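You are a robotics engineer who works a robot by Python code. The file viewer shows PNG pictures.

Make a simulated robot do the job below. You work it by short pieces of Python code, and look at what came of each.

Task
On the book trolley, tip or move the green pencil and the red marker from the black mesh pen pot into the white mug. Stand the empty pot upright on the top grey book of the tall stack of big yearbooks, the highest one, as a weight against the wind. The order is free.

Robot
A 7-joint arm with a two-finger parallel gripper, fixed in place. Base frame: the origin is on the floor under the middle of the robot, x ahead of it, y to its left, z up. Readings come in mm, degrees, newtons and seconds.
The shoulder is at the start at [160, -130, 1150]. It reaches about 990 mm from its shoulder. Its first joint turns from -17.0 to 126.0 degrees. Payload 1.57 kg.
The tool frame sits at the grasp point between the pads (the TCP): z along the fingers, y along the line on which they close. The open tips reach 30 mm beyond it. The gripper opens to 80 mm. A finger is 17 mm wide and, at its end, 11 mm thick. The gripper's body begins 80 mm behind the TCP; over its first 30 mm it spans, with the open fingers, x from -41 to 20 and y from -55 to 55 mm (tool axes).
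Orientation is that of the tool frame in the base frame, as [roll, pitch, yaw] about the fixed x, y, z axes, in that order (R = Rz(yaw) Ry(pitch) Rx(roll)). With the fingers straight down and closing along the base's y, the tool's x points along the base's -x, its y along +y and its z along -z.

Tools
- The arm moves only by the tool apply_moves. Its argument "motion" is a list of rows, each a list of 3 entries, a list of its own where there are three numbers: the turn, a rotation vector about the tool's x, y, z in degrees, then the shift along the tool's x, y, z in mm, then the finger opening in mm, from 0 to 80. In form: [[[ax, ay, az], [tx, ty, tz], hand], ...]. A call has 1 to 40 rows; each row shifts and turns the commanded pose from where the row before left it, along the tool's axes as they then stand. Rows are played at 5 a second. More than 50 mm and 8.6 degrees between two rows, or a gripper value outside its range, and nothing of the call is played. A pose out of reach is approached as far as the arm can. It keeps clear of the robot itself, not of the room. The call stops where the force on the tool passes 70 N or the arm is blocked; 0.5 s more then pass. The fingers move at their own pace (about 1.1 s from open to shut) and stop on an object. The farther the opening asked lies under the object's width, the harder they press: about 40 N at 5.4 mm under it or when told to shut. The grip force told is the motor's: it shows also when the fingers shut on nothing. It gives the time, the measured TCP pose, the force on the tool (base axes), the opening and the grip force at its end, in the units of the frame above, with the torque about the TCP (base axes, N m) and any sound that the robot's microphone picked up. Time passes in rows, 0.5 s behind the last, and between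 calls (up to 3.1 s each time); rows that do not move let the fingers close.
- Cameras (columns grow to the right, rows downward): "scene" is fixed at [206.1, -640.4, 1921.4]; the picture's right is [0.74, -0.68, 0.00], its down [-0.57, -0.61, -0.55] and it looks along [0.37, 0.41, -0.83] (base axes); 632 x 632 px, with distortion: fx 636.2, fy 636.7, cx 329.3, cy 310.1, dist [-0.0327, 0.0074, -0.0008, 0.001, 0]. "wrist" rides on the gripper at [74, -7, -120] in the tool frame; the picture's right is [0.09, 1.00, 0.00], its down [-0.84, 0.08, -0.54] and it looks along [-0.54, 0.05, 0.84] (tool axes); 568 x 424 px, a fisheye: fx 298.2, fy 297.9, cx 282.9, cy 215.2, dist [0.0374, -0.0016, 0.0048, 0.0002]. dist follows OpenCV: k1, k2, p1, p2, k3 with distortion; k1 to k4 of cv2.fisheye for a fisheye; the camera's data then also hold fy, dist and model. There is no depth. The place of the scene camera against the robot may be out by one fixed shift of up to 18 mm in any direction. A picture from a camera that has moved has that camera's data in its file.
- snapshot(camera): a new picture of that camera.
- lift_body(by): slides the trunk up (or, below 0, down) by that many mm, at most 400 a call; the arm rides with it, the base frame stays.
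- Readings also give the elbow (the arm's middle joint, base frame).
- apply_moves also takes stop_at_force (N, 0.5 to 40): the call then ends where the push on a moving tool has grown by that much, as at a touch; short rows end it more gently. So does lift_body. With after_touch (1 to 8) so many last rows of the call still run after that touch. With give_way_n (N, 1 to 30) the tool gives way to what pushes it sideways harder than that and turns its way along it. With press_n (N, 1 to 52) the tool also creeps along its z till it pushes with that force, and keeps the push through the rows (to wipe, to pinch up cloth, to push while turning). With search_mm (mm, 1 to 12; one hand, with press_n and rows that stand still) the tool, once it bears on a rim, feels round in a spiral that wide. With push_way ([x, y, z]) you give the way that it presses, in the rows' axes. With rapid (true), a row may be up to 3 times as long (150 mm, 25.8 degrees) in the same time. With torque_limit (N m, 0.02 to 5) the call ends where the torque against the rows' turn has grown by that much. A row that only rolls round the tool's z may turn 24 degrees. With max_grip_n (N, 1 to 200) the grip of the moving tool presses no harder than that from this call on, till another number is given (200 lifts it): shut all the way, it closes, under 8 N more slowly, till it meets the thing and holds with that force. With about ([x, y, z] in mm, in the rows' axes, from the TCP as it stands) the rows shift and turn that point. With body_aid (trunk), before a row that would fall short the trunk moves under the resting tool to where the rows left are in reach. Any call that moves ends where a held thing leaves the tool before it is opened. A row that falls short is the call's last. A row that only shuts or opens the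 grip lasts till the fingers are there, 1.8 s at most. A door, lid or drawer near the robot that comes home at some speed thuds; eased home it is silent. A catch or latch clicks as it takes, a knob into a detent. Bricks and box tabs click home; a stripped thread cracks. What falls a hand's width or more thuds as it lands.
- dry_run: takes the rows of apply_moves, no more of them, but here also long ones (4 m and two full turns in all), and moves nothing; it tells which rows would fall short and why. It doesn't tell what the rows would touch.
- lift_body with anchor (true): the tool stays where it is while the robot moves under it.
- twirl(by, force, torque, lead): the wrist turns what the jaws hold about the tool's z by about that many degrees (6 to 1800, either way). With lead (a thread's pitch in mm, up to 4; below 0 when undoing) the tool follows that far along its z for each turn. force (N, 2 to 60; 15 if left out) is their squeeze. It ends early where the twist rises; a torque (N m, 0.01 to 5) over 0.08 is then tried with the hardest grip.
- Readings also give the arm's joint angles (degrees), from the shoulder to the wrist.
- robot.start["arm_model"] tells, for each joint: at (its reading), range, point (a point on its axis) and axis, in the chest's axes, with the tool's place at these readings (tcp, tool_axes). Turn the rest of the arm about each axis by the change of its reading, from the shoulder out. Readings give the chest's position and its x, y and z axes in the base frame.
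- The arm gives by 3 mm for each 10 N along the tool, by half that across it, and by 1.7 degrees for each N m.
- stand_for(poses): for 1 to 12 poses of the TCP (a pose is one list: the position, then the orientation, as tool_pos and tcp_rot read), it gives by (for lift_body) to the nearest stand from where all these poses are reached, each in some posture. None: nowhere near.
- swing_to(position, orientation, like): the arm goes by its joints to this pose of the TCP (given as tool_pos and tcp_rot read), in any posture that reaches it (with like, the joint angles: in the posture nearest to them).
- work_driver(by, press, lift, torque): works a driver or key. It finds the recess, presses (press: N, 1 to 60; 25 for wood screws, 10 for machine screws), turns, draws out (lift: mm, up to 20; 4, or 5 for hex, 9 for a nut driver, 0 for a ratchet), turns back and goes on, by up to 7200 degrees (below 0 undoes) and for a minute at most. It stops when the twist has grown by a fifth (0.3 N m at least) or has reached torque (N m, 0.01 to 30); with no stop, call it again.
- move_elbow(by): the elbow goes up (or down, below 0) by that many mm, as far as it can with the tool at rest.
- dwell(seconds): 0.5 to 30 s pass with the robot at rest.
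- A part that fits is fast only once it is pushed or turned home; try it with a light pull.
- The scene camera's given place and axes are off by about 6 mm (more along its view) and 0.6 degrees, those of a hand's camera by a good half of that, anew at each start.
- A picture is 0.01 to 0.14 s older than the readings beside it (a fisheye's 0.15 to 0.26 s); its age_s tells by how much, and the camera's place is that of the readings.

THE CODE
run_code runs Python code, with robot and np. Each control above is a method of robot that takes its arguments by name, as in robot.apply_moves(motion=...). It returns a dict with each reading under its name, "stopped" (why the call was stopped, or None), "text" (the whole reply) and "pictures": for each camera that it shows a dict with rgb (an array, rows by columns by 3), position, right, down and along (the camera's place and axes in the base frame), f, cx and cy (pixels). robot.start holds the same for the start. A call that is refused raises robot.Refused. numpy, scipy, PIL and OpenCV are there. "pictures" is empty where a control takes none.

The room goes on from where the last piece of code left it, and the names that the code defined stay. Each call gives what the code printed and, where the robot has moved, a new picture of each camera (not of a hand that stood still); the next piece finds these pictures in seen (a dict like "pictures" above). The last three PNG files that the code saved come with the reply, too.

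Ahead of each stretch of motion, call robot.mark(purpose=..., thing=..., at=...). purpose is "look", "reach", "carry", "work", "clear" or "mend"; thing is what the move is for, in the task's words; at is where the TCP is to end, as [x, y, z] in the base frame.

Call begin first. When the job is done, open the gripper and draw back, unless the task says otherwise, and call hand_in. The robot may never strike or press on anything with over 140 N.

Request:
begin()

```text
The code runs in /workdir/runs/start0.
time_s: 0.0
tool_pos: [433.3, -21.3, 1377.2]
tcp_rot: [-180.0, 0.0, 179.9]
contact_force: [0.1, -0.2, -0.4]
moment: [0.01, 0.01, 0.0]
gripper_width: 80.1
grip_force: 0.1
joint angles: [9.5, -16.0, 22.5, 102.3, 6.1, 92.5, 12.5]
elbow: [86.0, -103.1, 1546.9]
trunk travel left (down, up): [-725.0, 65.0]
chest position: [161.5, 1.3, 1148.9]
chest axes: [[1.0, 0.0004, -0.0003], [-0.0004, 1.0, -0.0003], [0.0003, 0.0003, 1.0]]
at 0 s; pictures: scene, wrist
```

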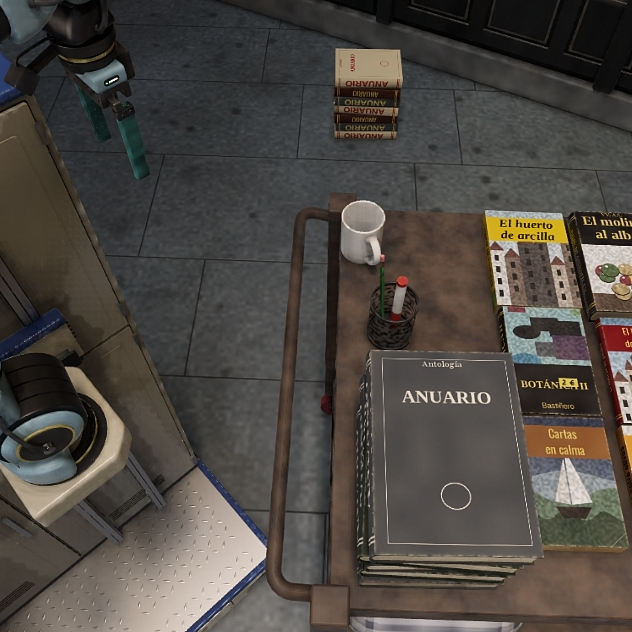

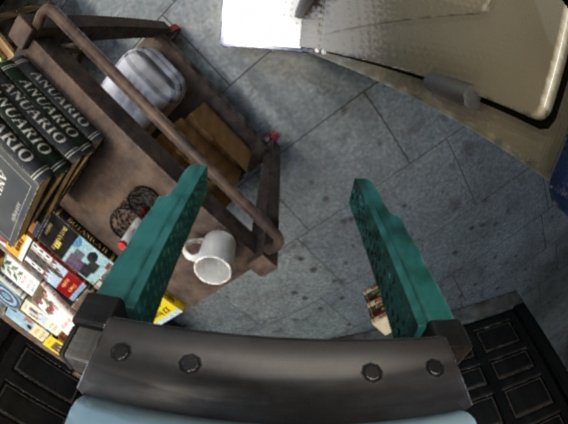

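```python
import numpy as np, cv2, json
from PIL import Image
s=robot.start
print(s.keys())
for k,v in s.items():
    if k!='pictures': print(k,':',v)
for c,p in s['pictures'].items():
    print(c,{k:v for k,v in p.items() if k!='rgb'})
def crop(p,box,sc,name):
    im=Image.fromarray(p['rgb']).crop(box); im=im.resize((im.width*sc,im.height*sc),Image.BICUBIC); im.save(name)
crop(s['pictures']['scene'],(320,180,460,380),6,'a.png')
crop(s['pictures']['wrist'],(60,150,290,320),5,'b.png')
crop(s['pictures']['scene'],(250,160,632,632),2,'c.png')
```

```text
dict_keys(['stopped', 'text', 'time_s', 'tool_pos', 'tcp_rot', 'contact_force', 'moment', 'gripper_width', 'grip_force', 'joint angles', 'elbow', 'trunk travel left (down, up)', 'chest position', 'chest axes', 'pictures', 'arm_model'])
stopped : None
text : time_s: 0.0
tool_pos: [433.3, -21.3, 1377.2]
tcp_rot: [-180.0, 0.0, 179.9]
contact_force: [0.1, -0.2, -0.4]
moment: [0.01, 0.01, 0.0]
gripper_width: 80.1
grip_force: 0.1
joint angles: [9.5, -16.0, 22.5, 102.3, 6.1, 92.5, 12.5]
elbow: [86.0, -103.1, 1546.9]
trunk travel left (down, up): [-725.0, 65.0]
chest position: [161.5, 1.3, 1148.9]
chest axes: [[1.0, 0.0004, -0.0003], [-0.0004, 1.0, -0.0003], [0.0003, 0.0003, 1.0]]
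time_s : 0.0
tool_pos : [433.3, -21.3, 1377.2]
tcp_rot : [-180.0, 0.0, 179.9]
contact_force : [0.1, -0.2, -0.4]
moment : [0.01, 0.01, 0.0]
gripper_width : 80.1
grip_force : 0.1
joint angles : [9.5, -16.0, 22.5, 102.3, 6.1, 92.5, 12.5]
elbow : [86.0, -103.1, 1546.9]
trunk travel left (down, up) : [-725.0, 65.0]
chest position : [161.5, 1.3, 1148.9]
chest axes : [[1.0, 0.0004, -0.0003], [-0.0004, 1.0, -0.0003], [0.0003, 0.0003, 1.0]]
arm_model : {'at': [9.49, -16.0, 22.51, 102.33, 6.08, 92.5, 12.48], 'range': [[-15.0, 124.0], [-18.0, 155.0], [-147.0, 147.0], [2.0, 147.0], [-164.0, 164.0], [-115.0, 115.0], [-172.0, 172.0]], 'point': [[-0.3, -130.3, -99.6], [-0.3, -130.3, 0.4], [-33.2, -124.9, 116.6], [-73.2, -103.1, 397.5], [35.7, -74.8, 441.3], [272.6, -22.3, 452.0], [272.6, -22.2, 382.0]], 'axis': [[0.0003, 0.0003, -1.0], [0.1648, 0.9863, 0.0003], [-0.2721, 0.0452, 0.9612], [-0.2107, 0.9719, -0.1053], [0.9754, 0.2162, 0.0439], [-0.2164, 0.9763, 0.0005], [0.0002, 0.0005, -1.0]], 'slides': [False, False, False, False, False, False, False], 'tcp': [272.6, -22.1, 227.0], 'tool_axes': [[-1.0, -0.0003, -0.0002], [-0.0003, 1.0, 0.0005], [0.0002, 0.0005, -1.0]]}
scene {'position': array([ 206.1, -640.4, 1921.4]), 'right': array([ 0.7359, -0.677 ,  0.    ]), 'down': array([-0.5653, -0.6144, -0.5504]), 'along': array([ 0.3727,  0.4051, -0.8349]), 'f': 636.2, 'cx': 329.3, 'cy': 310.1, 'fy': 636.7, 'dist': array([-0.0327,  0.0074, -0.0008,  0.001 ,  0.    ]), 'model': 'radial', 'age_s': 0.081}
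wrist {'position': array([ 361.6,  -26.7, 1497.8]), 'right': array([-0.0928,  0.9957,  0.0018]), 'down': array([0.8374, 0.0771, 0.5411]), 'along': array([ 0.5387,  0.0516, -0.841 ]), 'f': 298.2, 'cx': 282.9, 'cy': 215.2, 'fy': 297.9, 'dist': array([ 0.0374, -0.0016,  0.0048,  0.0002]), 'model': 'fisheye', 'age_s': 0.177}
at 0 s; pictures: a.png, b.png, c.png
```

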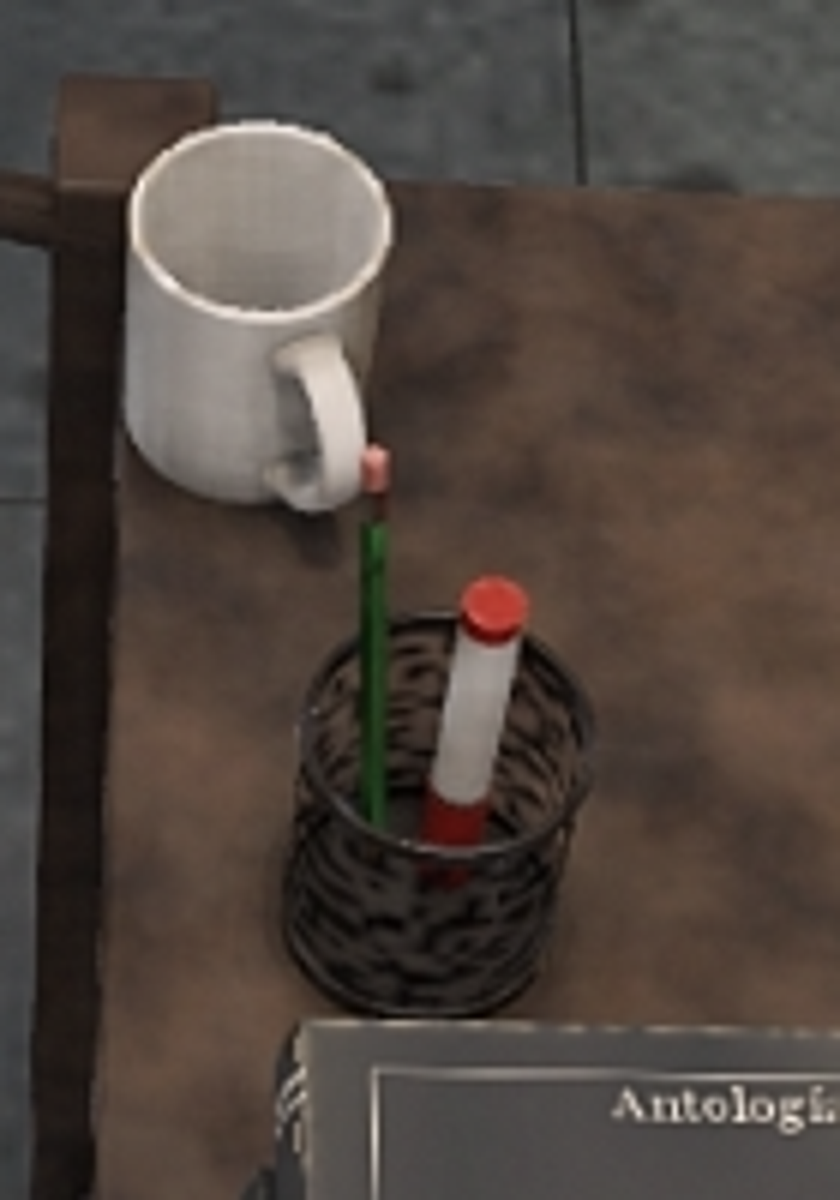

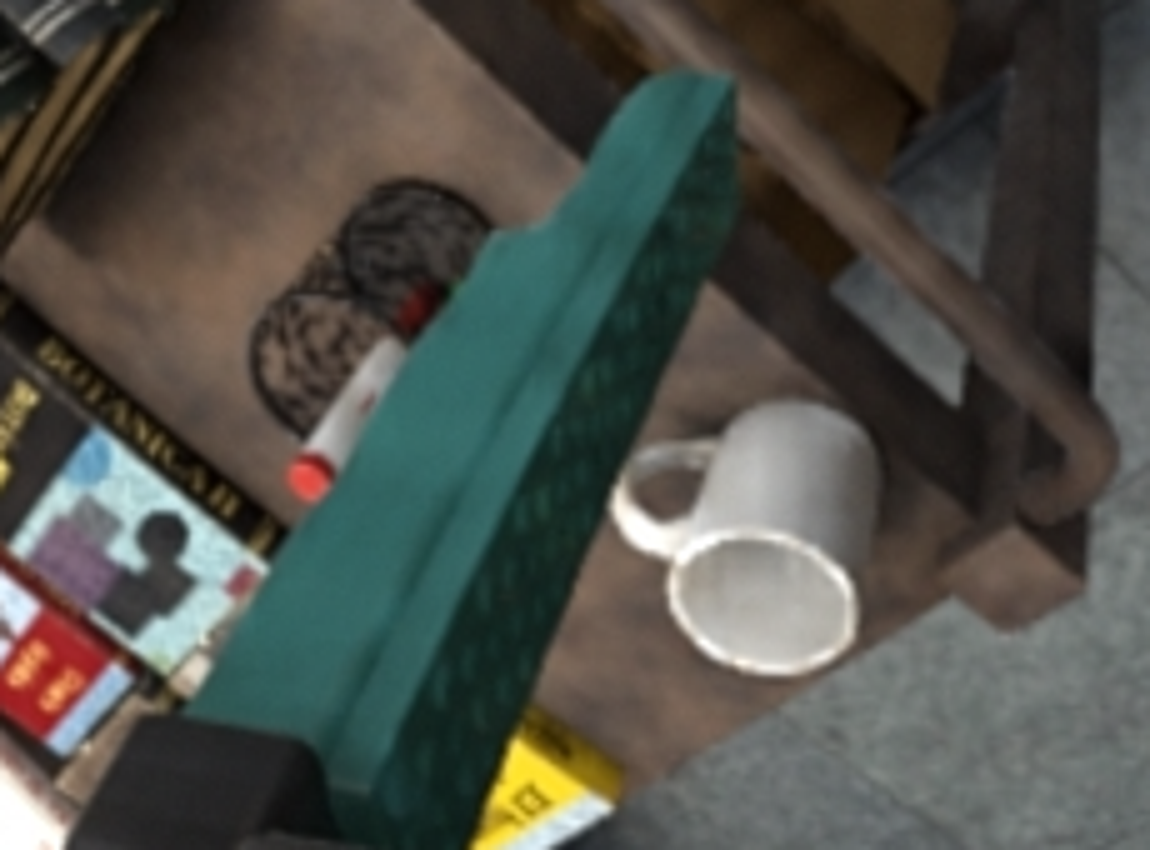

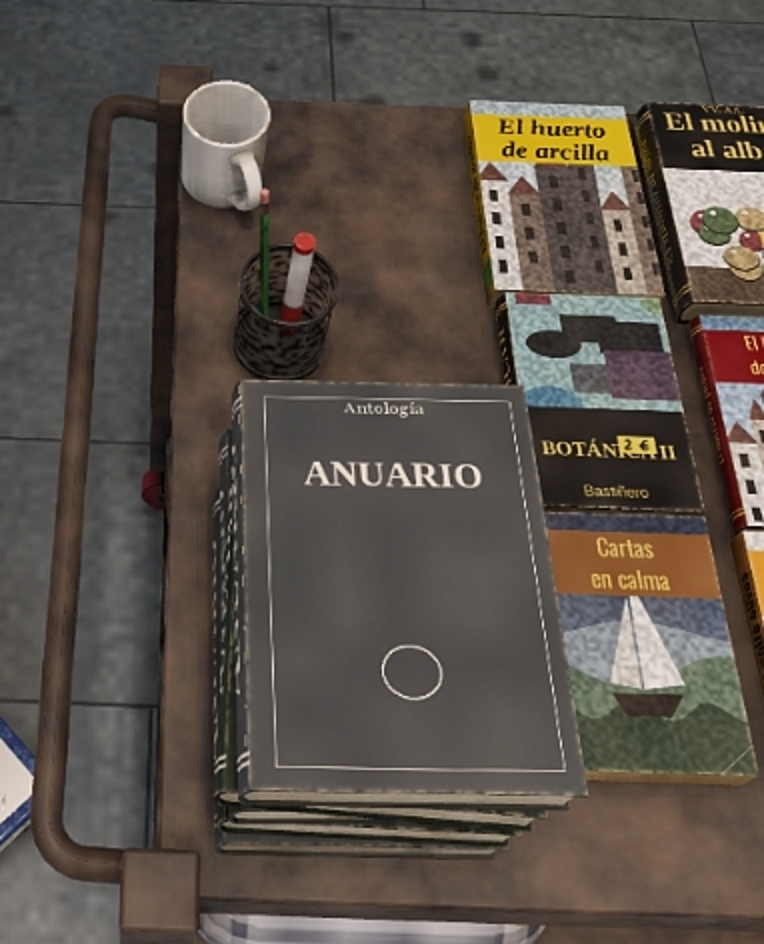

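```python
from scipy.spatial.transform import Rotation as Rot
from scipy.optimize import least_squares
def camR(p): return np.array([p['right'],p['down'],p['along']]).T
def Kmat(p): return np.array([[p['f'],0,p['cx']],[0,p['fy'],p['cy']],[0,0,1.]])
def ray(p,uv):
    uv=np.array(uv,float).reshape(1,1,2)
    if p['model']=='fisheye': n=cv2.fisheye.undistortPoints(uv,Kmat(p),np.array(p['dist'],float)).ravel()
    else: n=cv2.undistortPoints(uv,Kmat(p),np.array(p['dist'],float)).ravel()
    d=camR(p)@np.array([n[0],n[1],1]); return np.array(p['position'],float),d/np.linalg.norm(d)
def proj(p,X):
    X=np.array(X,float).reshape(-1,3); c=(X-p['position'])@camR(p)
    if p['model']=='fisheye':
        r=np.hypot(c[:,0],c[:,1]); th=np.arctan2(r,c[:,2]); k=p['dist']
        td=th*(1+k[0]*th**2+k[1]*th**4+k[2]*th**6+k[3]*th**8)
        return np.stack([p['cx']+p['f']*td*c[:,0]/r,p['cy']+p['fy']*td*c[:,1]/r],1)
    return cv2.projectPoints(c,np.zeros(3),np.zeros(3),Kmat(p),np.array(p['dist'],float))[0].reshape(-1,2)
def tri(*obs):
    A=np.zeros((3,3));b=np.zeros(3);rs=[]
    for p,uv in obs:
        o,d=ray(p,uv);M=np.eye(3)-np.outer(d,d);A+=M;b+=M@o;rs.append((o,M))
    X=np.linalg.solve(A,b); return X.round(1),[round(float(np.linalg.norm(M@(X-o))),1) for o,M in rs]
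def onz(p,uv,z):
    o,d=ray(p,uv); return (o+d*(z-o[2])/d[2]).round(1)
S0=s['pictures']['scene'];W0=s['pictures']['wrist']
def c2p(box,sc,xy): return (box[0]+(xy[0]+.5)/sc-.5,box[1]+(xy[1]+.5)/sc-.5)
a=lambda xy:c2p((320,180),6,xy); b=lambda xy:c2p((60,150),5,xy)
print('mug rim',tri((S0,a((261,221))),(W0,b((762,601)))))
print('marker top',tri((S0,a((495,603))),(W0,b((309,480)))))
print('post top',tri((S0,a((137,128))),(W0,b((1012,577)))))
print('yellow book corner',tri((S0,(485.5,210.5)),(W0,b((615,800)))))
crop(W0,(0,0,190,330),4,'a.png')
crop(S0,(0,0,200,220),4,'b.png')
```

```text
mug rim (array([ 761. , -126.6, 1082.3]), [3.5, 3.5])
marker top (array([ 690.5, -284.7, 1118.5]), [3.9, 3.9])
post top (array([ 802. ,  -30.9, 1014.5]), [1.8, 1.8])
yellow book corner (array([ 987.8, -232.8, 1013.2]), [2.1, 2.1])
at 0 s; pictures: a.png, b.png
```

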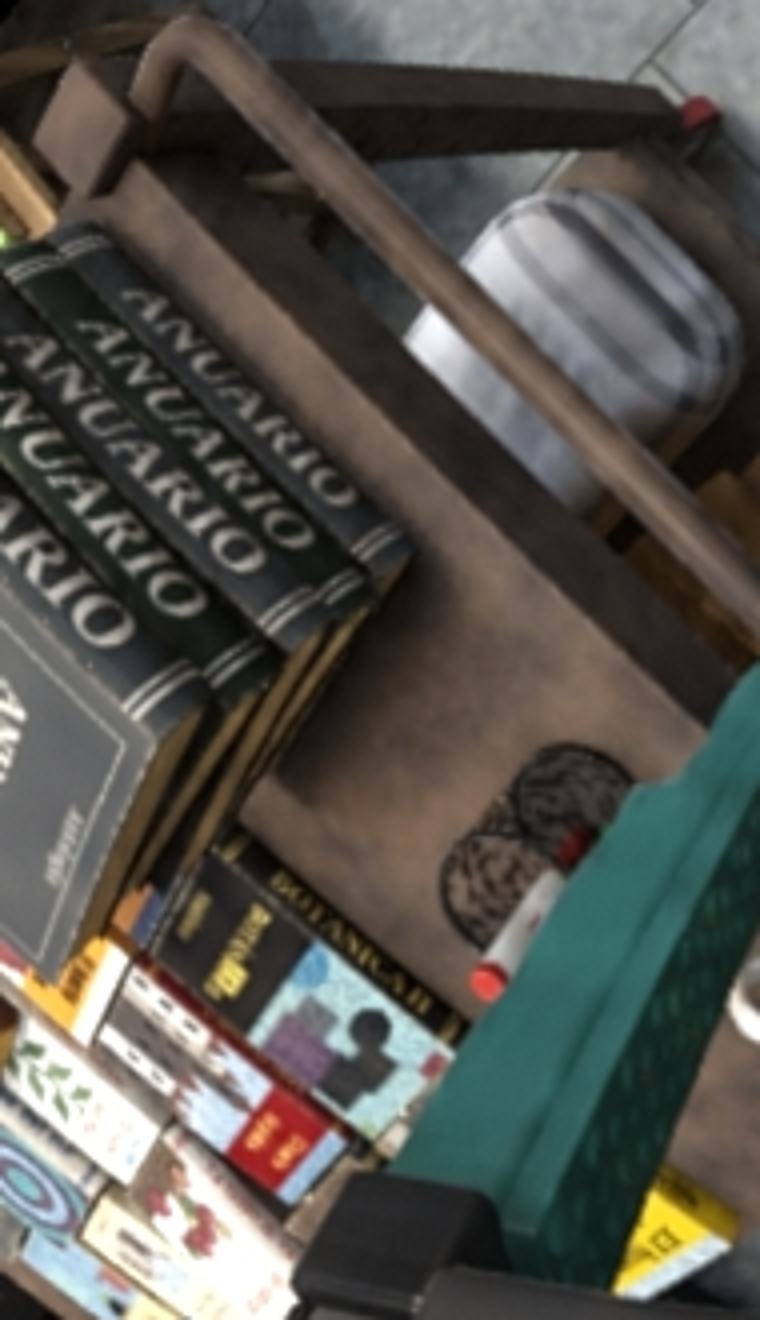

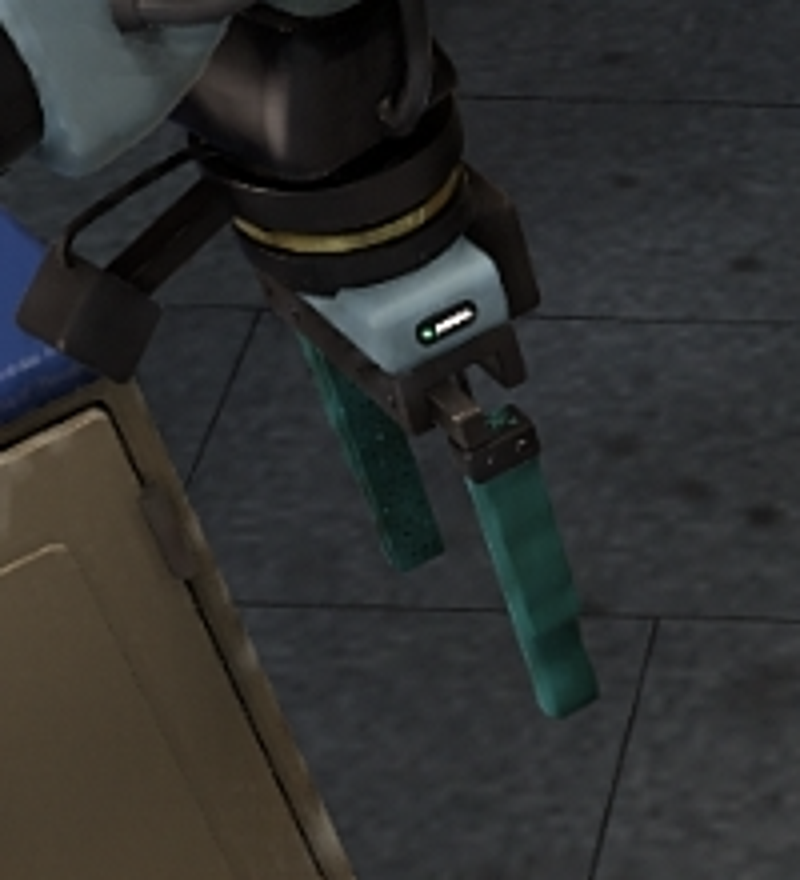

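```python
w=lambda xy:c2p((0,0),4,xy)
c=lambda xy:c2p((250,160),2,xy)
print('book corner near',tri((S0,c((243,381))),(W0,w((158,738)))))
print('book corner far',tri((S0,c((524,385))),(W0,w((55,980)))))
print('book frame near',tri((S0,c((263,397))),(W0,w((126,742)))))
print('book frame far',tri((S0,c((508,401))),(W0,w((42,955)))))
print('post2',tri((S0,c((160,890))),(W0,w((84,125)))))
T=np.array(s['tool_pos'])
for y in (-1,1):
    pts=[T+[dx,y*(40+dy),-30] for dx in(-8.5,8.5) for dy in (0,11)]
    print((proj(S0,pts)*4+1.5).round())
    print(proj(W0,pts).round())
print('tips', tri((S0,w((420,560))),(W0,(360,181))), tri((S0,w((565,700))),(W0,(198,168))))
```

```text
book corner near (array([ 538.5, -365.7, 1181.5]), [4.0, 4.0])
book corner far (array([ 672.9, -495.6, 1180.1]), [1.6, 1.6])
book frame near (array([ 540.1, -383.4, 1181.8]), [4.5, 4.5])
book frame far (array([ 656.8, -495.7, 1180.2]), [2.9, 2.9])
post2 (array([ 304.9, -540.4,  989. ]), [5.5, 5.5])
[[583. 721.]
 [602. 739.]
 [628. 694.]
 [648. 713.]]
[[209. 158.]
 [190. 157.]
 [210. 186.]
 [191. 184.]]
[[448. 592.]
 [430. 575.]
 [492. 567.]
 [474. 551.]]
[[353. 170.]
 [371. 173.]
 [347. 197.]
 [365. 198.]]
tips (array([ 421. ,   17.9, 1365. ]), [1.5, 1.5]) (array([ 422.3,  -63.7, 1361.7]), [1.9, 1.9])
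at 0 s; pictures: none, as the robot has not moved
```

```python
def adj(p,dt,dr,local=False):
    q=dict(p); R=camR(p)
    if local: q['position']=p['position']+R@dt; R2=R@Rot.from_rotvec(np.radians(dr)).as_matrix()
    else: q['position']=p['position']+dt; R2=Rot.from_rotvec(np.radians(dr)).as_matrix()@R
    q['right'],q['down'],q['along']=R2.T; return q
pairs={'mug':(a((261,221)),b((762,601))),'mtop':(a((495,603)),b((309,480))),'post':(a((137,128)),b((1012,577))),
'yel':((485.5,210.5),b((615,800))),'bcn':(c((243,381)),w((158,738))),'bcf':(c((524,385)),w((55,980))),'bfn':(c((263,397)),w((126,742))),'bff':(c((508,401)),w((42,955))),'post2':(c((160,890)),w((84,125)))}
def res(x):
    S=adj(S0,x[:3],x[3:6]);W=adj(W0,x[6:9],x[9:12],True);r=[]
    for k,(u,v) in pairs.items():
        o1,d1=ray(S,u);o2,d2=ray(W,v);n=np.cross(d1,d2);n/=np.linalg.norm(n);r.append((o1-o2)@n/2.5)
    r+=list((proj(S,T+[-8.5,-45,-29])[0]-w((552,715)))/1.5)+list((proj(S,T+[8.5,-45,-29])[0]-w((597,693)))/1.5)
    r+=list((proj(S,T+[-8.5,42,-29])[0]-w((401,570)))/1.5)+list((proj(S,T+[8.5,42,-29])[0]-w((443,550)))/1.5)
    r+=list(x[:3]/12)+list(x[3:6]/.4)+list(x[6:9]/2.5)+list(x[9:]/.25)
    return r
f=least_squares(res,np.zeros(12));print(f.x.round(2),np.round(f.fun,1))
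S=adj(S0,f.x[:3],f.x[3:6]);W=adj(W0,f.x[6:9],f.x[9:12],True)
for k,(u,v) in pairs.items(): print(k,tri((S,u),(W,v)))
print('mbot',tri((S,a((445,880))),(W,b((428,293)))))
print('pot bottom',tri((S,a((420,905))),(W,b((420,250)))))
print('pot rim',tri((S,a((446,735))),(W,b((338,368)))))
for z in (1140,1160,1180): print('pencil top',onz(S,a((376,455)),z))
for z in (1000,1020,1040): print('pencil low',onz(S,a((372,830)),z))
```

```text
[ 5.63 -3.64 -6.04 -0.16 -0.22 -0.17 -0.42 -1.52  0.31  0.11 -0.01 -0.02] [ 0.9  0.8 -0.6  0.1  0.2 -1.   0.6 -0.  -0.4 -0.4  0.2 -0.3 -0.6  0.1
  0.8  0.6  0.1  0.5 -0.3 -0.5 -0.4 -0.6 -0.4 -0.2 -0.6  0.1  0.4 -0.
 -0.1]
mug (array([ 775. , -130.1, 1067.4]), [1.1, 1.1])
mtop (array([ 699.7, -291.4, 1108.8]), [1.0, 1.0])
post (array([819.7, -31.1, 994.5]), [0.8, 0.8])
yel (array([1004.2, -238.3,  999.3]), [0.1, 0.1])
bcn (array([ 544. , -373.1, 1175.3]), [0.2, 0.2])
bcf (array([ 678.9, -503.4, 1174.9]), [1.3, 1.3])
bfn (array([ 545.5, -390.8, 1175.9]), [0.8, 0.8])
bff (array([ 662.6, -503.5, 1175.2]), [0.1, 0.1])
post2 (array([ 308.4, -546.1,  984.9]), [0.4, 0.4])
mbot (array([ 696.6, -293.4,  980.1]), [2.5, 2.5])
pot bottom (array([ 681.2, -295.2,  978.5]), [1.8, 1.8])
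pot rim (array([ 682.1, -294.7, 1065.4]), [0.9, 0.9])
pencil top [ 691.4 -252.  1140. ]
pencil top [ 679.  -262.1 1160. ]
pencil top [ 666.6 -272.2 1180. ]
pencil low [ 680.3 -275.9 1000. ]
pencil low [ 670.1 -283.9 1020. ]
pencil low [ 659.9 -291.9 1040. ]
at 0 s; pictures: none, as the robot has not moved
```

```python
from scipy.interpolate import CubicSpline, PchipInterpolator
from scipy.spatial.transform import Slerp
last=s; log=[]
def RR(rpy): return Rot.from_euler('xyz',rpy,degrees=True)
def cur(): return np.array(last['tool_pos'],float),RR(last['tcp_rot'])
def down(yaw): return RR([180,0,180+yaw])
def poses2rows(P,Rs,G,p0=None,r0=None):
    if p0 is None: p0,r0=cur()
    rows=[]
    for p,r,g in zip(P,Rs,G):
        rows.append([[float(v) for v in (r0.inv()*r).as_rotvec(degrees=True)],[float(v) for v in r0.inv().apply(p-p0)],float(g)]); p0,r0=p,r
    return rows
def plan(pts,R1=None,g0=None,g1=None,vmax=36,wmax=6.5,rnd=40,rspan=(0,1),gspan=(0,1),nmin=2):
    p0,r0=cur(); R1=r0 if R1 is None else R1
    pts=[p0]+[np.array(p,float) for p in pts]
    dense=[pts[0]]
    for i in range(1,len(pts)-1):
        A,B,C=pts[i-1:i+2]; la=np.linalg.norm(A-B); lc=np.linalg.norm(C-B)
        ra=min(rnd,la*(1 if i==1 else .5)); rc=min(rnd,lc*(1 if i==len(pts)-2 else .5))
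        a_=B+(A-B)/la*ra; c_=B+(C-B)/lc*rc
        for t in np.linspace(0,1,15): dense.append((1-t)**2*a_+2*t*(1-t)*B+t*t*c_)
    dense.append(pts[-1]); dense=np.array(dense)
    L=np.r_[0,np.cumsum(np.linalg.norm(np.diff(dense,axis=0),axis=1)+1e-6)]
    ang=np.degrees((r0.inv()*R1).magnitude())
    n=int(max(nmin,np.ceil(1.3*L[-1]/vmax),np.ceil(1.3*ang/wmax/(rspan[1]-rspan[0]))))
    t=(np.arange(n)+.5)/n; v=np.minimum(1,np.minimum(t,1-t)/.22); u=np.cumsum(v)/v.sum()
    P=np.stack([np.interp(u*L[-1],L,dense[:,k]) for k in range(3)],1)
    sl=Slerp([0,1],Rot.concatenate([r0,R1])); Rs=[sl(float(np.clip((x-rspan[0])/(rspan[1]-rspan[0]),0,1))) for x in u]
    g1=g0 if g1 is None else g1
    G=[g0+(g1-g0)*np.clip((x-gspan[0])/(gspan[1]-gspan[0]),0,1) for x in u]
    return poses2rows(P,Rs,G)
def go(rows,**k):
    global last
    last=robot.apply_moves(motion=rows,**k); log.append(last); print(last['text']); return last
rows=plan([[676,-260,1245]],down(0),80,40)
print(len(rows)); print(robot.dry_run(motion=rows)['text'])
robot.mark(purpose='reach',thing='green pencil',at=[676,-260,1245])
r1=go(rows)
S1=r1['pictures']['scene'];W1=r1['pictures']['wrist']
crop(W1,(190,30,390,230),5,'a.png'); crop(S1,(300,120,480,380),4,'b.png')
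```

```text
14
every row is in reach
time_s: 4.2
tool_pos: [676.2, -259.5, 1243.7]
tcp_rot: [-179.9, -0.3, -180.0]
contact_force: [-0.1, 0.7, -0.2]
moment: [-0.01, -0.05, 0.02]
gripper_width: 39.9
grip_force: 0.0
joint angles: [21.0, 20.4, 9.5, 83.1, -3.5, 77.0, -11.4]
elbow: [328.1, -186.8, 1516.7]
joints allow a turn about the tool's z of: [200.0, -170.0]
trunk travel left (down, up): [-725.0, 65.0]
chest position: [161.8, 0.9, 1148.8]
chest axes: [[1.0, 0.0, -0.0005], [0.0, 1.0, 0.0], [0.0005, 0.0, 1.0]]
Traceback (most recent call last):
  File "code5", line 40, in <module>
    S1=r1['pictures']['scene'];W1=r1['pictures']['wrist']
       ~~~~~~~~~~~~~~^^^^^^^^^
KeyError: 'scene'
at 4 s; pictures: scene, wrist
```

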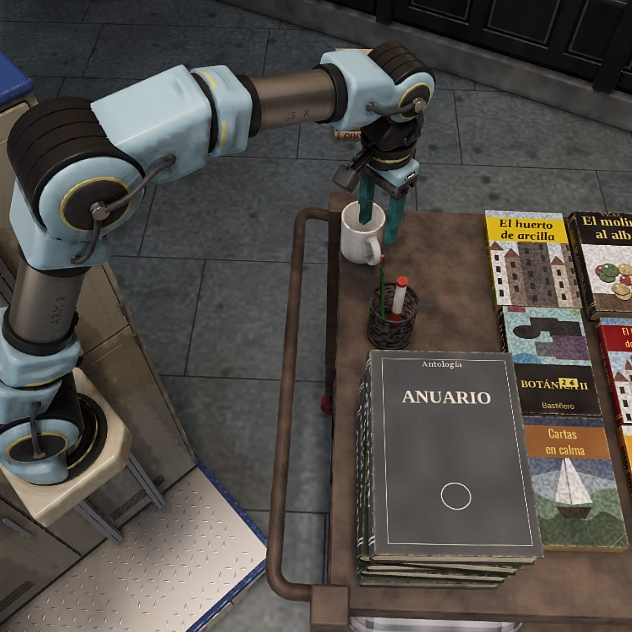

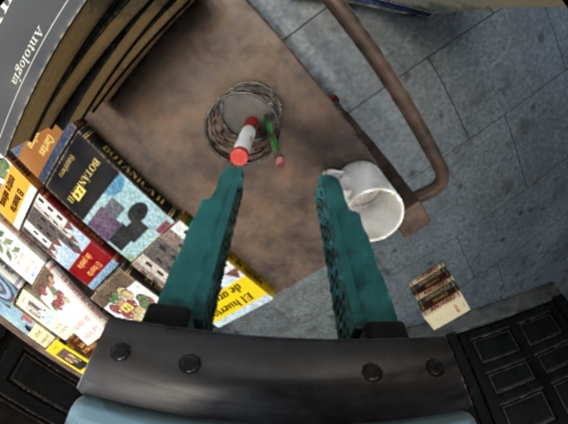

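```python
print(r1['pictures'].keys(), seen.keys())
S1=seen['scene'];W1=seen['wrist']
print({k:v for k,v in W1.items() if k!='rgb'})
crop(W1,(190,60,440,260),5,'a.png'); crop(S1,(320,150,460,380),5,'b.png'); crop(W1,(0,0,300,340),3,'c.png')
```

```text
dict_keys([]) dict_keys(['scene', 'wrist'])
{'position': array([ 603.4, -266.2, 1366.6]), 'right': array([-0.0951,  0.9955, -0.002 ]), 'down': array([0.8398, 0.0813, 0.5368]), 'along': array([ 0.5345,  0.0494, -0.8437]), 'f': 298.2, 'cx': 282.9, 'cy': 215.2, 'fy': 297.9, 'dist': array([ 0.0374, -0.0016,  0.0048,  0.0002]), 'model': 'fisheye', 'age_s': 0.183}
at 4 s; pictures: a.png, b.png, c.png
```

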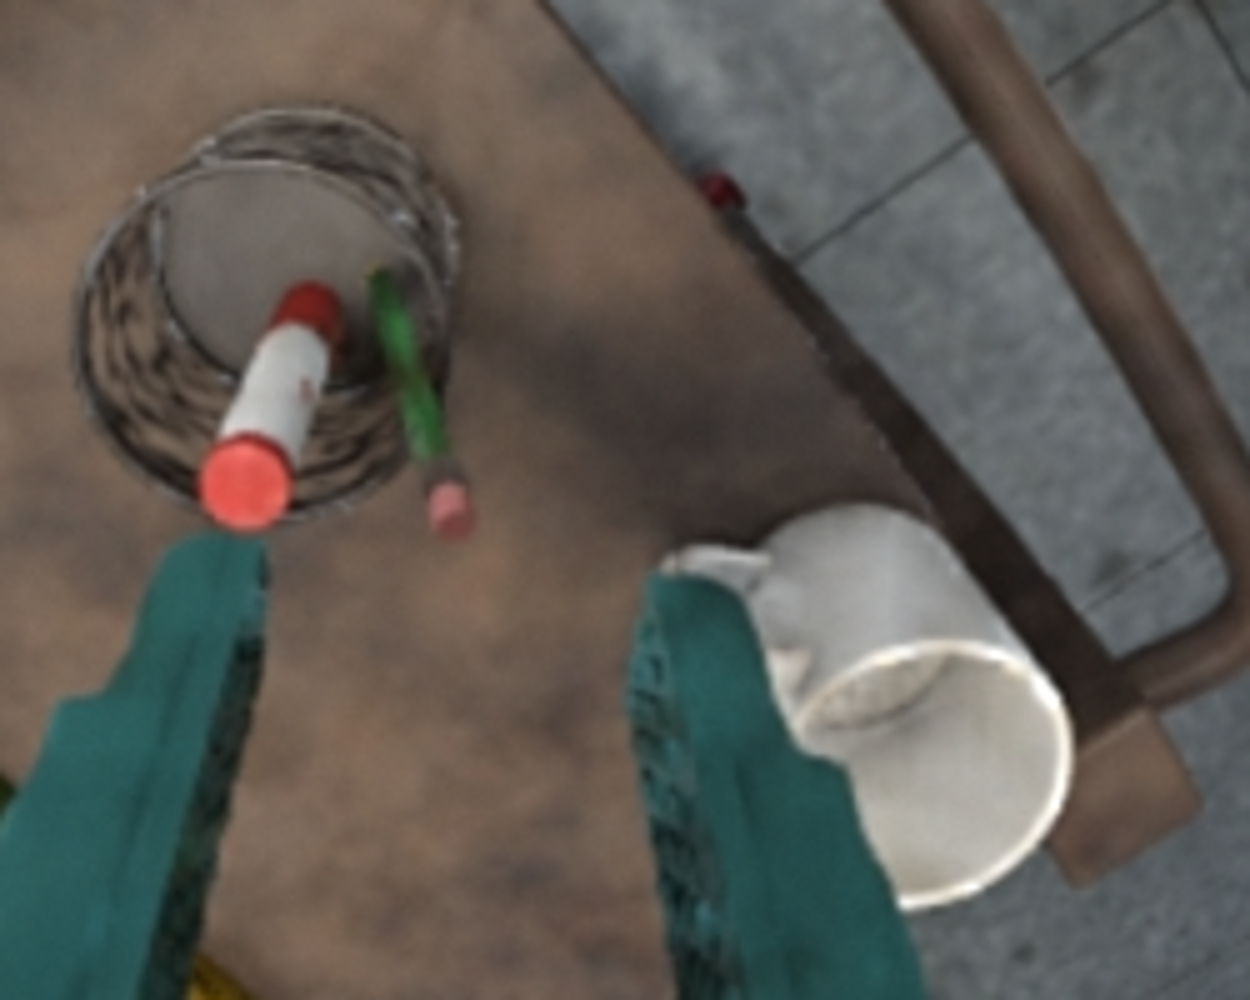

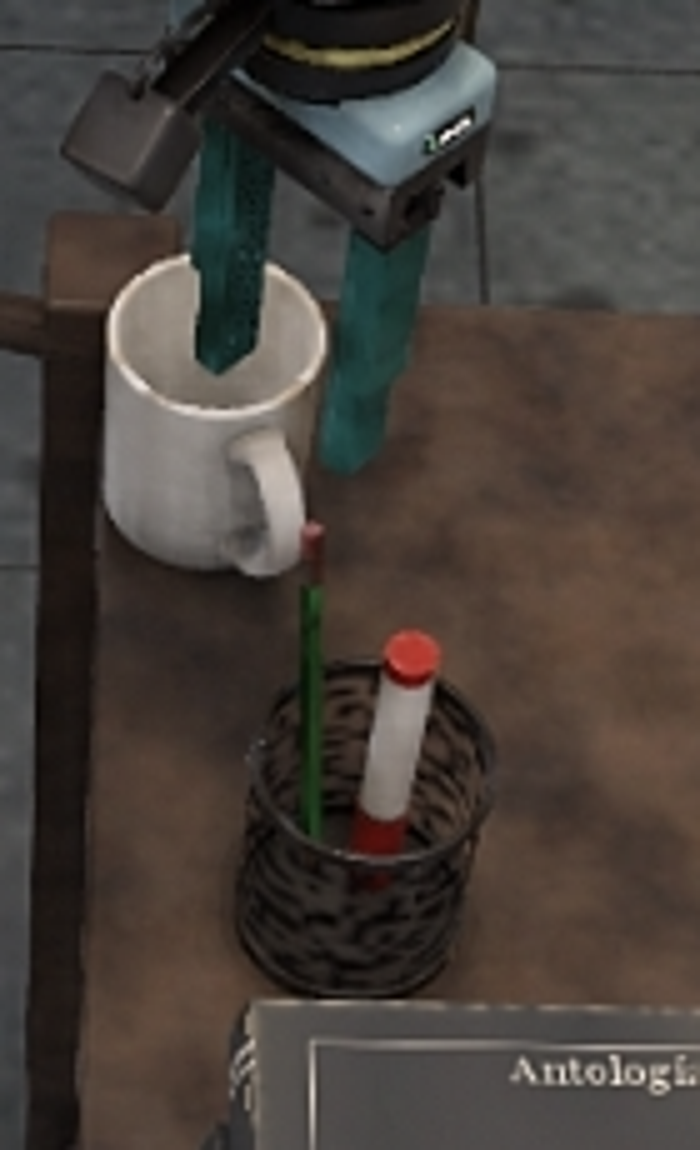

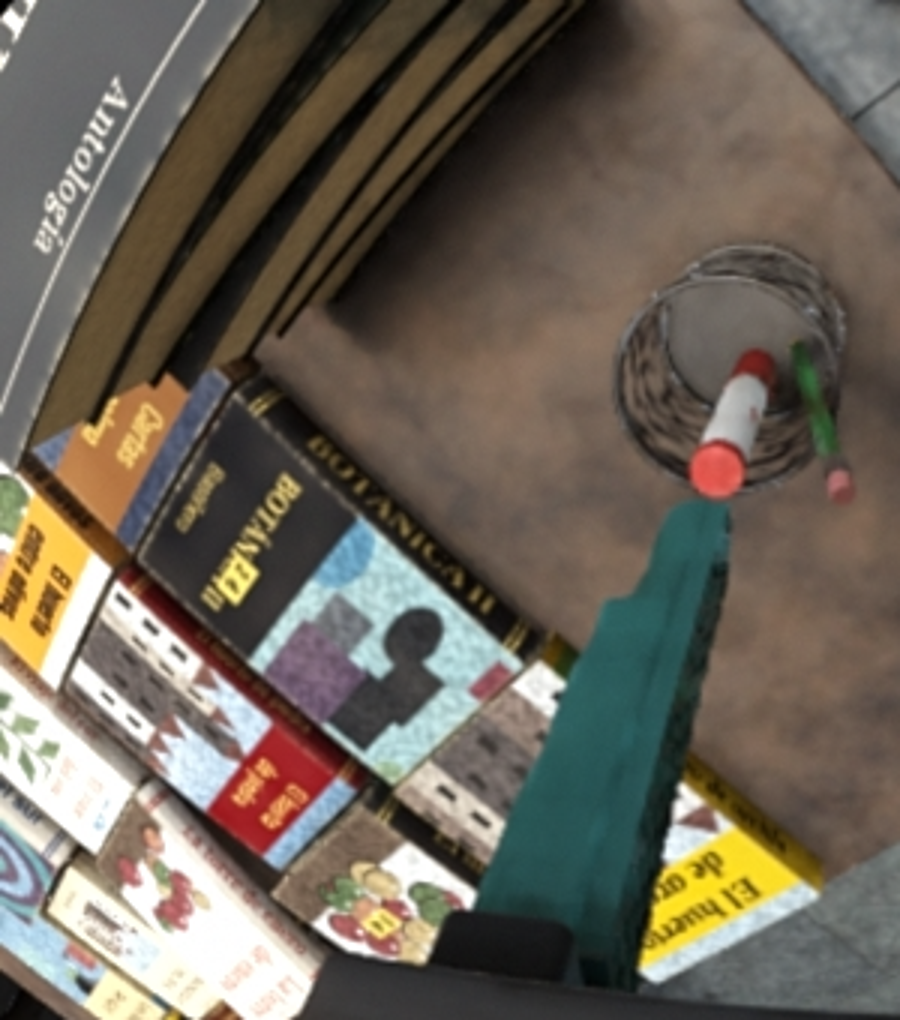

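```python
sn=robot.snapshot(camera='wrist'); print(sn['text'], sn.keys()); print({k:v for k,v in sn['pictures']['wrist'].items() if k!='rgb'})
a1=lambda xy:c2p((190,60),5,xy); b1=lambda xy:c2p((320,150),5,xy); c1=lambda xy:c2p((0,0),3,xy)
cams={'S':S0,'W0':W0,'W1':W1}
pts={k:{'S':u,'W0':v} for k,(u,v) in pairs.items() if k!='mug'}
pts['mtop']['W1']=a1((245,485))
pts['ptop']={'S':a((376,453)),'W1':a1((452,520))}
pts['post']['W1']=a1((1122,797))
pts['yel']['W1']=c1((815,888))
pts['bcf']['W1']=c1((18,466))
pts['blackdot']={'S':c((587,333)),'W0':w((371,1030)),'W1':c1((413,637))}
pts['price']={'S':c((637,445)),'W1':c1((236,580)),'W0':w((226,980))}
circ={'mugrim':{'S':[a(p) for p in [(261,123),(134,215),(390,222),(255,318),(165,158),(355,155),(165,285),(350,290)]],
 'W0':[b(p) for p in [(671,590),(745,531),(855,612),(780,671),(700,545),(820,555),(705,648),(835,652)]],
 'W1':[a1(p) for p in [(950,645),(1066,755),(915,905),(840,677),(1035,685),(1025,850)]]},
 'potrim':{'S':[a(p) for p in [(445,617),(303,735),(592,740),(445,850),(345,818),(550,822),(555,660),(345,655)]],
 'W1':[a1(p) for p in [(255,160),(80,335),(443,340),(300,515),(140,208),(385,215),(130,465),(395,468)]]},
 'potbot':{'S':[a(p) for p in [(288,905),(420,1012),(325,978),(520,975)]],
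 'W1':[a1(p) for p in [(305,110),(455,250),(158,250),(225,130),(405,150),(200,355)]]}}
X0={k:tri(*[(cams[c_],uv) for c_,uv in v.items()])[0] for k,v in pts.items()}
C0={'mugrim':[775,-130,1068,38],'potrim':[682,-295,1066,39],'potbot':[682,-295,978,39]}
T1=np.array([676.2,-259.7,1244.8])
def unpack(x):
    cs={k:(adj(p,x[:3],x[3:6]) if k[0]=='S' else adj(p,x[6:9],x[9:12],True)) for k,p in cams.items()}
    i=12;X={};C={}
    for k in pts: X[k]=x[i:i+3];i+=3
    for k in circ: C[k]=x[i:i+4];i+=4
    return cs,X,C
def res(x):
    cs,X,C=unpack(x);r=[]
    for k,v in pts.items():
        for c_,uv in v.items(): r+=list((proj(cs[c_],X[k])[0]-uv)/(0.7 if k in('mtop','ptop') else 1.2))
    for k,v in circ.items():
        for c_,uvs in v.items():
            for uv in uvs:
                o,d=ray(cs[c_],uv);t=(C[k][2]-o[2])/d[2];q=o+t*d
                r.append((np.hypot(*(q[:2]-C[k][:2]))-C[k][3])/(t/cs[c_]['f'])/1.0)
    S=cs['S']
    r+=list((proj(S,T+[-8.5,-45,-29])[0]-w((552,715)))/1.5)+list((proj(S,T+[8.5,-45,-29])[0]-w((597,693)))/1.5)
    r+=list((proj(S,T+[-8.5,42,-29])[0]-w((401,570)))/1.5)+list((proj(S,T+[8.5,42,-29])[0]-w((443,550)))/1.5)
    r+=list((proj(S,T1+[-8.5,20,-30])[0]-b1((218,376)))/1)+list((proj(S,T1+[8.5,20,-30])[0]-b1((254,348)))/1)
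    r+=list((proj(S,T1+[-8.5,-26,-29])[0]-b1((343,475)))/1.5)
    r+=list((C['potrim'][:2]-C['potbot'][:2])/.5)
    r+=list(x[:3]/12)+list(x[3:6]/.4)+list(x[6:9]/2.5)+list(x[9:12]/.25)
    return np.array(r)
x0=np.r_[np.zeros(12),np.concatenate([X0[k] for k in pts]),np.concatenate([C0[k] for k in circ])]
f=least_squares(res,x0,loss='soft_l1');print(f.x[:12].round(2),np.round(f.fun,1))
cs,X,C=unpack(f.x);cal=f.x[:12].copy()
for k in X:print(k,X[k].round(1))
for k in C:print(k,C[k].round(1))
for z in (980,995):print('pencil low',onz(cs['W1'],a1((380,272)),z), 'marker low', onz(cs['W1'],a1((311,312)),z))
for y in (-1,1): print(proj(cs['W1'],[T1+[dx,y*(20+dy),-30] for dx in(-8.5,8.5) for dy in (0,11)]).round(1))
print(a1((265,538)),a1((652,573)))
```

```text
taken dict_keys(['stopped', 'text', 'taken', 'pictures'])
{'position': array([ 603.4, -266.2, 1366.6]), 'right': array([-0.0951,  0.9955, -0.002 ]), 'down': array([0.8398, 0.0813, 0.5368]), 'along': array([ 0.5345,  0.0494, -0.8437]), 'f': 298.2, 'cx': 282.9, 'cy': 215.2, 'fy': 297.9, 'dist': array([ 0.0374, -0.0016,  0.0048,  0.0002]), 'model': 'fisheye', 'age_s': 0.183}
[ -3.3  -14.18   8.34  -0.35  -0.29  -0.52   2.05  -1.56  -0.45   0.24
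  -0.07   0.06] [ 0.2 -0.1 -0.4 -0.4  0.2  0.1 -1.   0.4  0.1  0.6 -0.4  0.3  0.2  0.7
 -0.5  0.1  0.9  0.3 -0.   0.   0.   0.  -0.5  0.7 -0.4  0.9  0.2  0.2
  0.2 -0.2 -0.  -0.3 -0.1  0.1  0.   0.2 -0.1  0.1 -0.   0.2 -0.7  0.3
 -0.2  0.3 -1.4  8.3  0.8  0.5 -0.6  4.   0.5 -0.9 -0.  -0.6  0.1 -0.6
 -0.   0.1 -0.3  0.4 -0.5 -0.1  0.8 -0.5 -0.4 -0.1  0.   0.4 -0.8 -0.
  0.4 -0.   0.3  0.   0.1  0.3 -0.6  0.1 -0.4  0.6 -0.1 -0.4  1.2 -0.2
 -0.1 -1.1  0.5 -0.  -0.6  0.4 -0.4 -0.6  1.2  0.4 -0.2 -0.2  0.5 -0.8
  0.1  0.4 -0.3  0.4  0.  -0.1 -0.7  0.  -0.8 -0.7  0.1  1.1  0.4  0.5
  0.   0.3  0.9 -0.1 -1.7 -1.5  0.2 -0.4 -0.3 -1.2  0.7 -0.9 -0.7 -1.3
  0.8 -0.6 -0.2  0.9 -0.3  0.2]
mtop [ 707.7 -297.6 1098.2]
post [831.1 -29.6 981. ]
yel [1023.1 -245.5  983.3]
bcn [ 547.1 -380.3 1167.3]
bcf [ 685.3 -515.2 1167.5]
bfn [ 548.5 -398.6 1167.8]
bff [ 669.1 -515.1 1166.6]
post2 [ 304.2 -557.6  972.2]
ptop [ 696.2 -258.5 1136. ]
blackdot [ 882.1 -493.4  963.1]
price [ 824.2 -582.   992.1]
mugrim [ 787.4 -131.8 1055.2   39. ]
potrim [ 691.9 -300.8 1055.8   39.7]
potbot [ 691.8 -300.6  968.8   40. ]
pencil low [ 691.4 -279.4  980. ] marker low [ 703.7 -296.8  980. ]
pencil low [ 687.9 -278.8  995. ] marker low [ 699.7 -295.5  995. ]
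[[244.6 167.5]
 [225.  166.1]
 [243.7 194.5]
 [224.9 193. ]]
[[316.5 173.7]
 [335.8 175.6]
 [312.3 200.1]
 [330.7 201.8]]
(242.6, 167.2) (320.0, 174.2)
at 4 s; pictures: none, as the robot has not moved
```

```python
pts['blackdot']['S']=c((542,342)); X0['blackdot']=tri(*[(cams[c_],uv) for c_,uv in pts['blackdot'].items()])[0]
T1=np.array([675.9,-259.8,1245.4])
x0=np.r_[np.zeros(12),np.concatenate([X0[k] for k in pts]),np.concatenate([C0[k] for k in circ])]
f=least_squares(res,x0,loss='soft_l1');print(f.x[:12].round(2),np.round(f.fun,1))
cs,X,C=unpack(f.x);cal=f.x[:12].copy()
cov=np.linalg.inv(f.jac.T@f.jac); _,sX,sC=unpack(np.sqrt(np.diag(cov)))
for k in X:print(k,X[k].round(1),sX[k].round(1))
for k in C:print(k,C[k].round(1),sC[k].round(1))
for z in (975,995):print('pencil low',onz(cs['W1'],a1((380,272)),z), 'marker low', onz(cs['W1'],a1((311,312)),z))
print('pencil mid', onz(cs['S'],a((372,830)),990),onz(cs['S'],a((372,830)),1000))
```

```text
[ -5.64 -10.51   9.95  -0.63  -0.46  -0.55   1.68  -1.     0.12   0.23
  -0.13   0.09] [ 0.1  0.1 -0.3 -0.2  0.2  0.1 -1.1  0.4  0.1  0.6 -0.5  0.2  0.1  1.
 -0.3  0.2  0.8  0.4 -0.   0.1  0.   0.1 -0.7  1.  -0.2  1.   0.1  0.3
  0.1 -0.2 -0.  -0.3 -0.2  0.3  0.   0.5 -0.2  0.1 -0.   0.3 -0.7  0.3
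 -0.2  0.3  1.1 -1.2 -0.9 -0.2  0.7 -1.3  0.3 -0.4 -0.1 -0.3  0.2 -0.4
  0.   0.1 -0.2  0.3 -0.5  0.1  0.8 -0.6 -0.3  0.  -0.   0.3 -0.8  0.
  0.3 -0.1  0.2  0.   0.1  0.3 -0.6  0.1 -0.3  0.5 -0.  -0.4  1.1 -0.2
  0.  -1.1  0.6 -0.1 -0.6  0.2 -0.4 -0.5  1.   0.3 -0.5 -0.2  0.3 -0.6
  0.2  0.5 -0.3  0.4  0.1 -0.1 -0.5 -0.1 -0.5 -0.8  0.2  0.8  0.6  0.1
 -0.2  0.5  0.7  0.2 -1.8 -1.2  0.2 -0.4 -0.5 -0.9  0.8 -1.6 -1.1 -1.4
  0.7 -0.4  0.   0.9 -0.5  0.4]
mtop [ 708.2 -298.1 1098.7] [2.1 2.  3.3]
post [832.  -30.6 981. ] [4.4 3.8 5.9]
yel [1024.8 -246.6  982.9] [6.3 3.3 6.7]
bcn [ 547.4 -380.4 1167.9] [2.4 2.2 3.8]
bcf [ 685.8 -515.4 1167.9] [2.3 2.8 3.6]
bfn [ 548.8 -398.7 1168.4] [2.4 2.2 3.8]
bff [ 669.7 -515.3 1167.4] [3.2 2.4 4.4]
post2 [ 304.8 -558.6  971.9] [2.4 3.1 5.7]
ptop [ 696.6 -259.  1136.9] [2.6 2.2 4.4]
blackdot [ 845.6 -468.7  998.9] [5.  3.6 6.5]
price [ 825.6 -583.3  991.9] [3.5 3.2 5. ]
mugrim [ 788.1 -132.6 1055.4   39. ] [2.3 2.5 3.1 0.5]
potrim [ 692.7 -301.3 1056.1   39.6] [2.1 2.1 3.5 0.5]
potbot [ 692.6 -301.2  969.    39.9] [2.1 2.2 4.2 0.6]
pencil low [ 693.4 -280.2  975. ] marker low [ 705.8 -297.8  975. ]
pencil low [ 688.7 -279.4  995. ] marker low [ 700.5 -296.1  995. ]
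pencil mid [ 688.1 -283.7  990. ] [ 682.9 -287.6 1000. ]
at 4 s; pictures: none, as the robot has not moved
```

```python
def sync():
    pass
Rp=Rot.from_euler('x',-7,degrees=True)*down(0)
G=np.array([696.5,-259.5,1134.]); ax=Rp.apply([0,0,1])
rows=plan([G-55*ax,G],Rp,40,26,vmax=24,rnd=30,rspan=(0,.7),gspan=(0,.7))
print(len(rows),robot.dry_run(motion=rows)['text'])
robot.mark(purpose='reach',thing='green pencil',at=G.tolist())
r2=go(rows)
def snap():
    o={}
    for c_ in('scene','wrist'): o[c_]=robot.snapshot(camera=c_)['pictures'][c_]
    return o['scene'],o['wrist']
S2,W2=snap()
crop(W2,(170,50,420,280),4,'a.png'); crop(S2,(320,170,460,380),5,'b.png')
```

```text
7 every row is in reach
time_s: 6.1
tool_pos: [696.5, -258.5, 1133.4]
tcp_rot: [-173.2, 0.1, -179.7]
contact_force: [-0.4, -0.1, 0.3]
moment: [-0.02, 0.0, -0.02]
gripper_width: 26.4
grip_force: 0.0
joint angles: [16.4, 26.4, 7.6, 92.3, -11.6, 60.7, -4.0]
elbow: [369.5, -186.2, 1494.1]
joints allow a turn about the tool's z of: [190.0, -200.0]
trunk travel left (down, up): [-725.0, 65.0]
chest position: [161.8, 1.0, 1148.8]
chest axes: [[1.0, 0.0, -0.0005], [0.0, 1.0, 0.0], [0.0005, 0.0, 1.0]]
at 6 s; pictures: scene, wrist, a.png, b.png
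```

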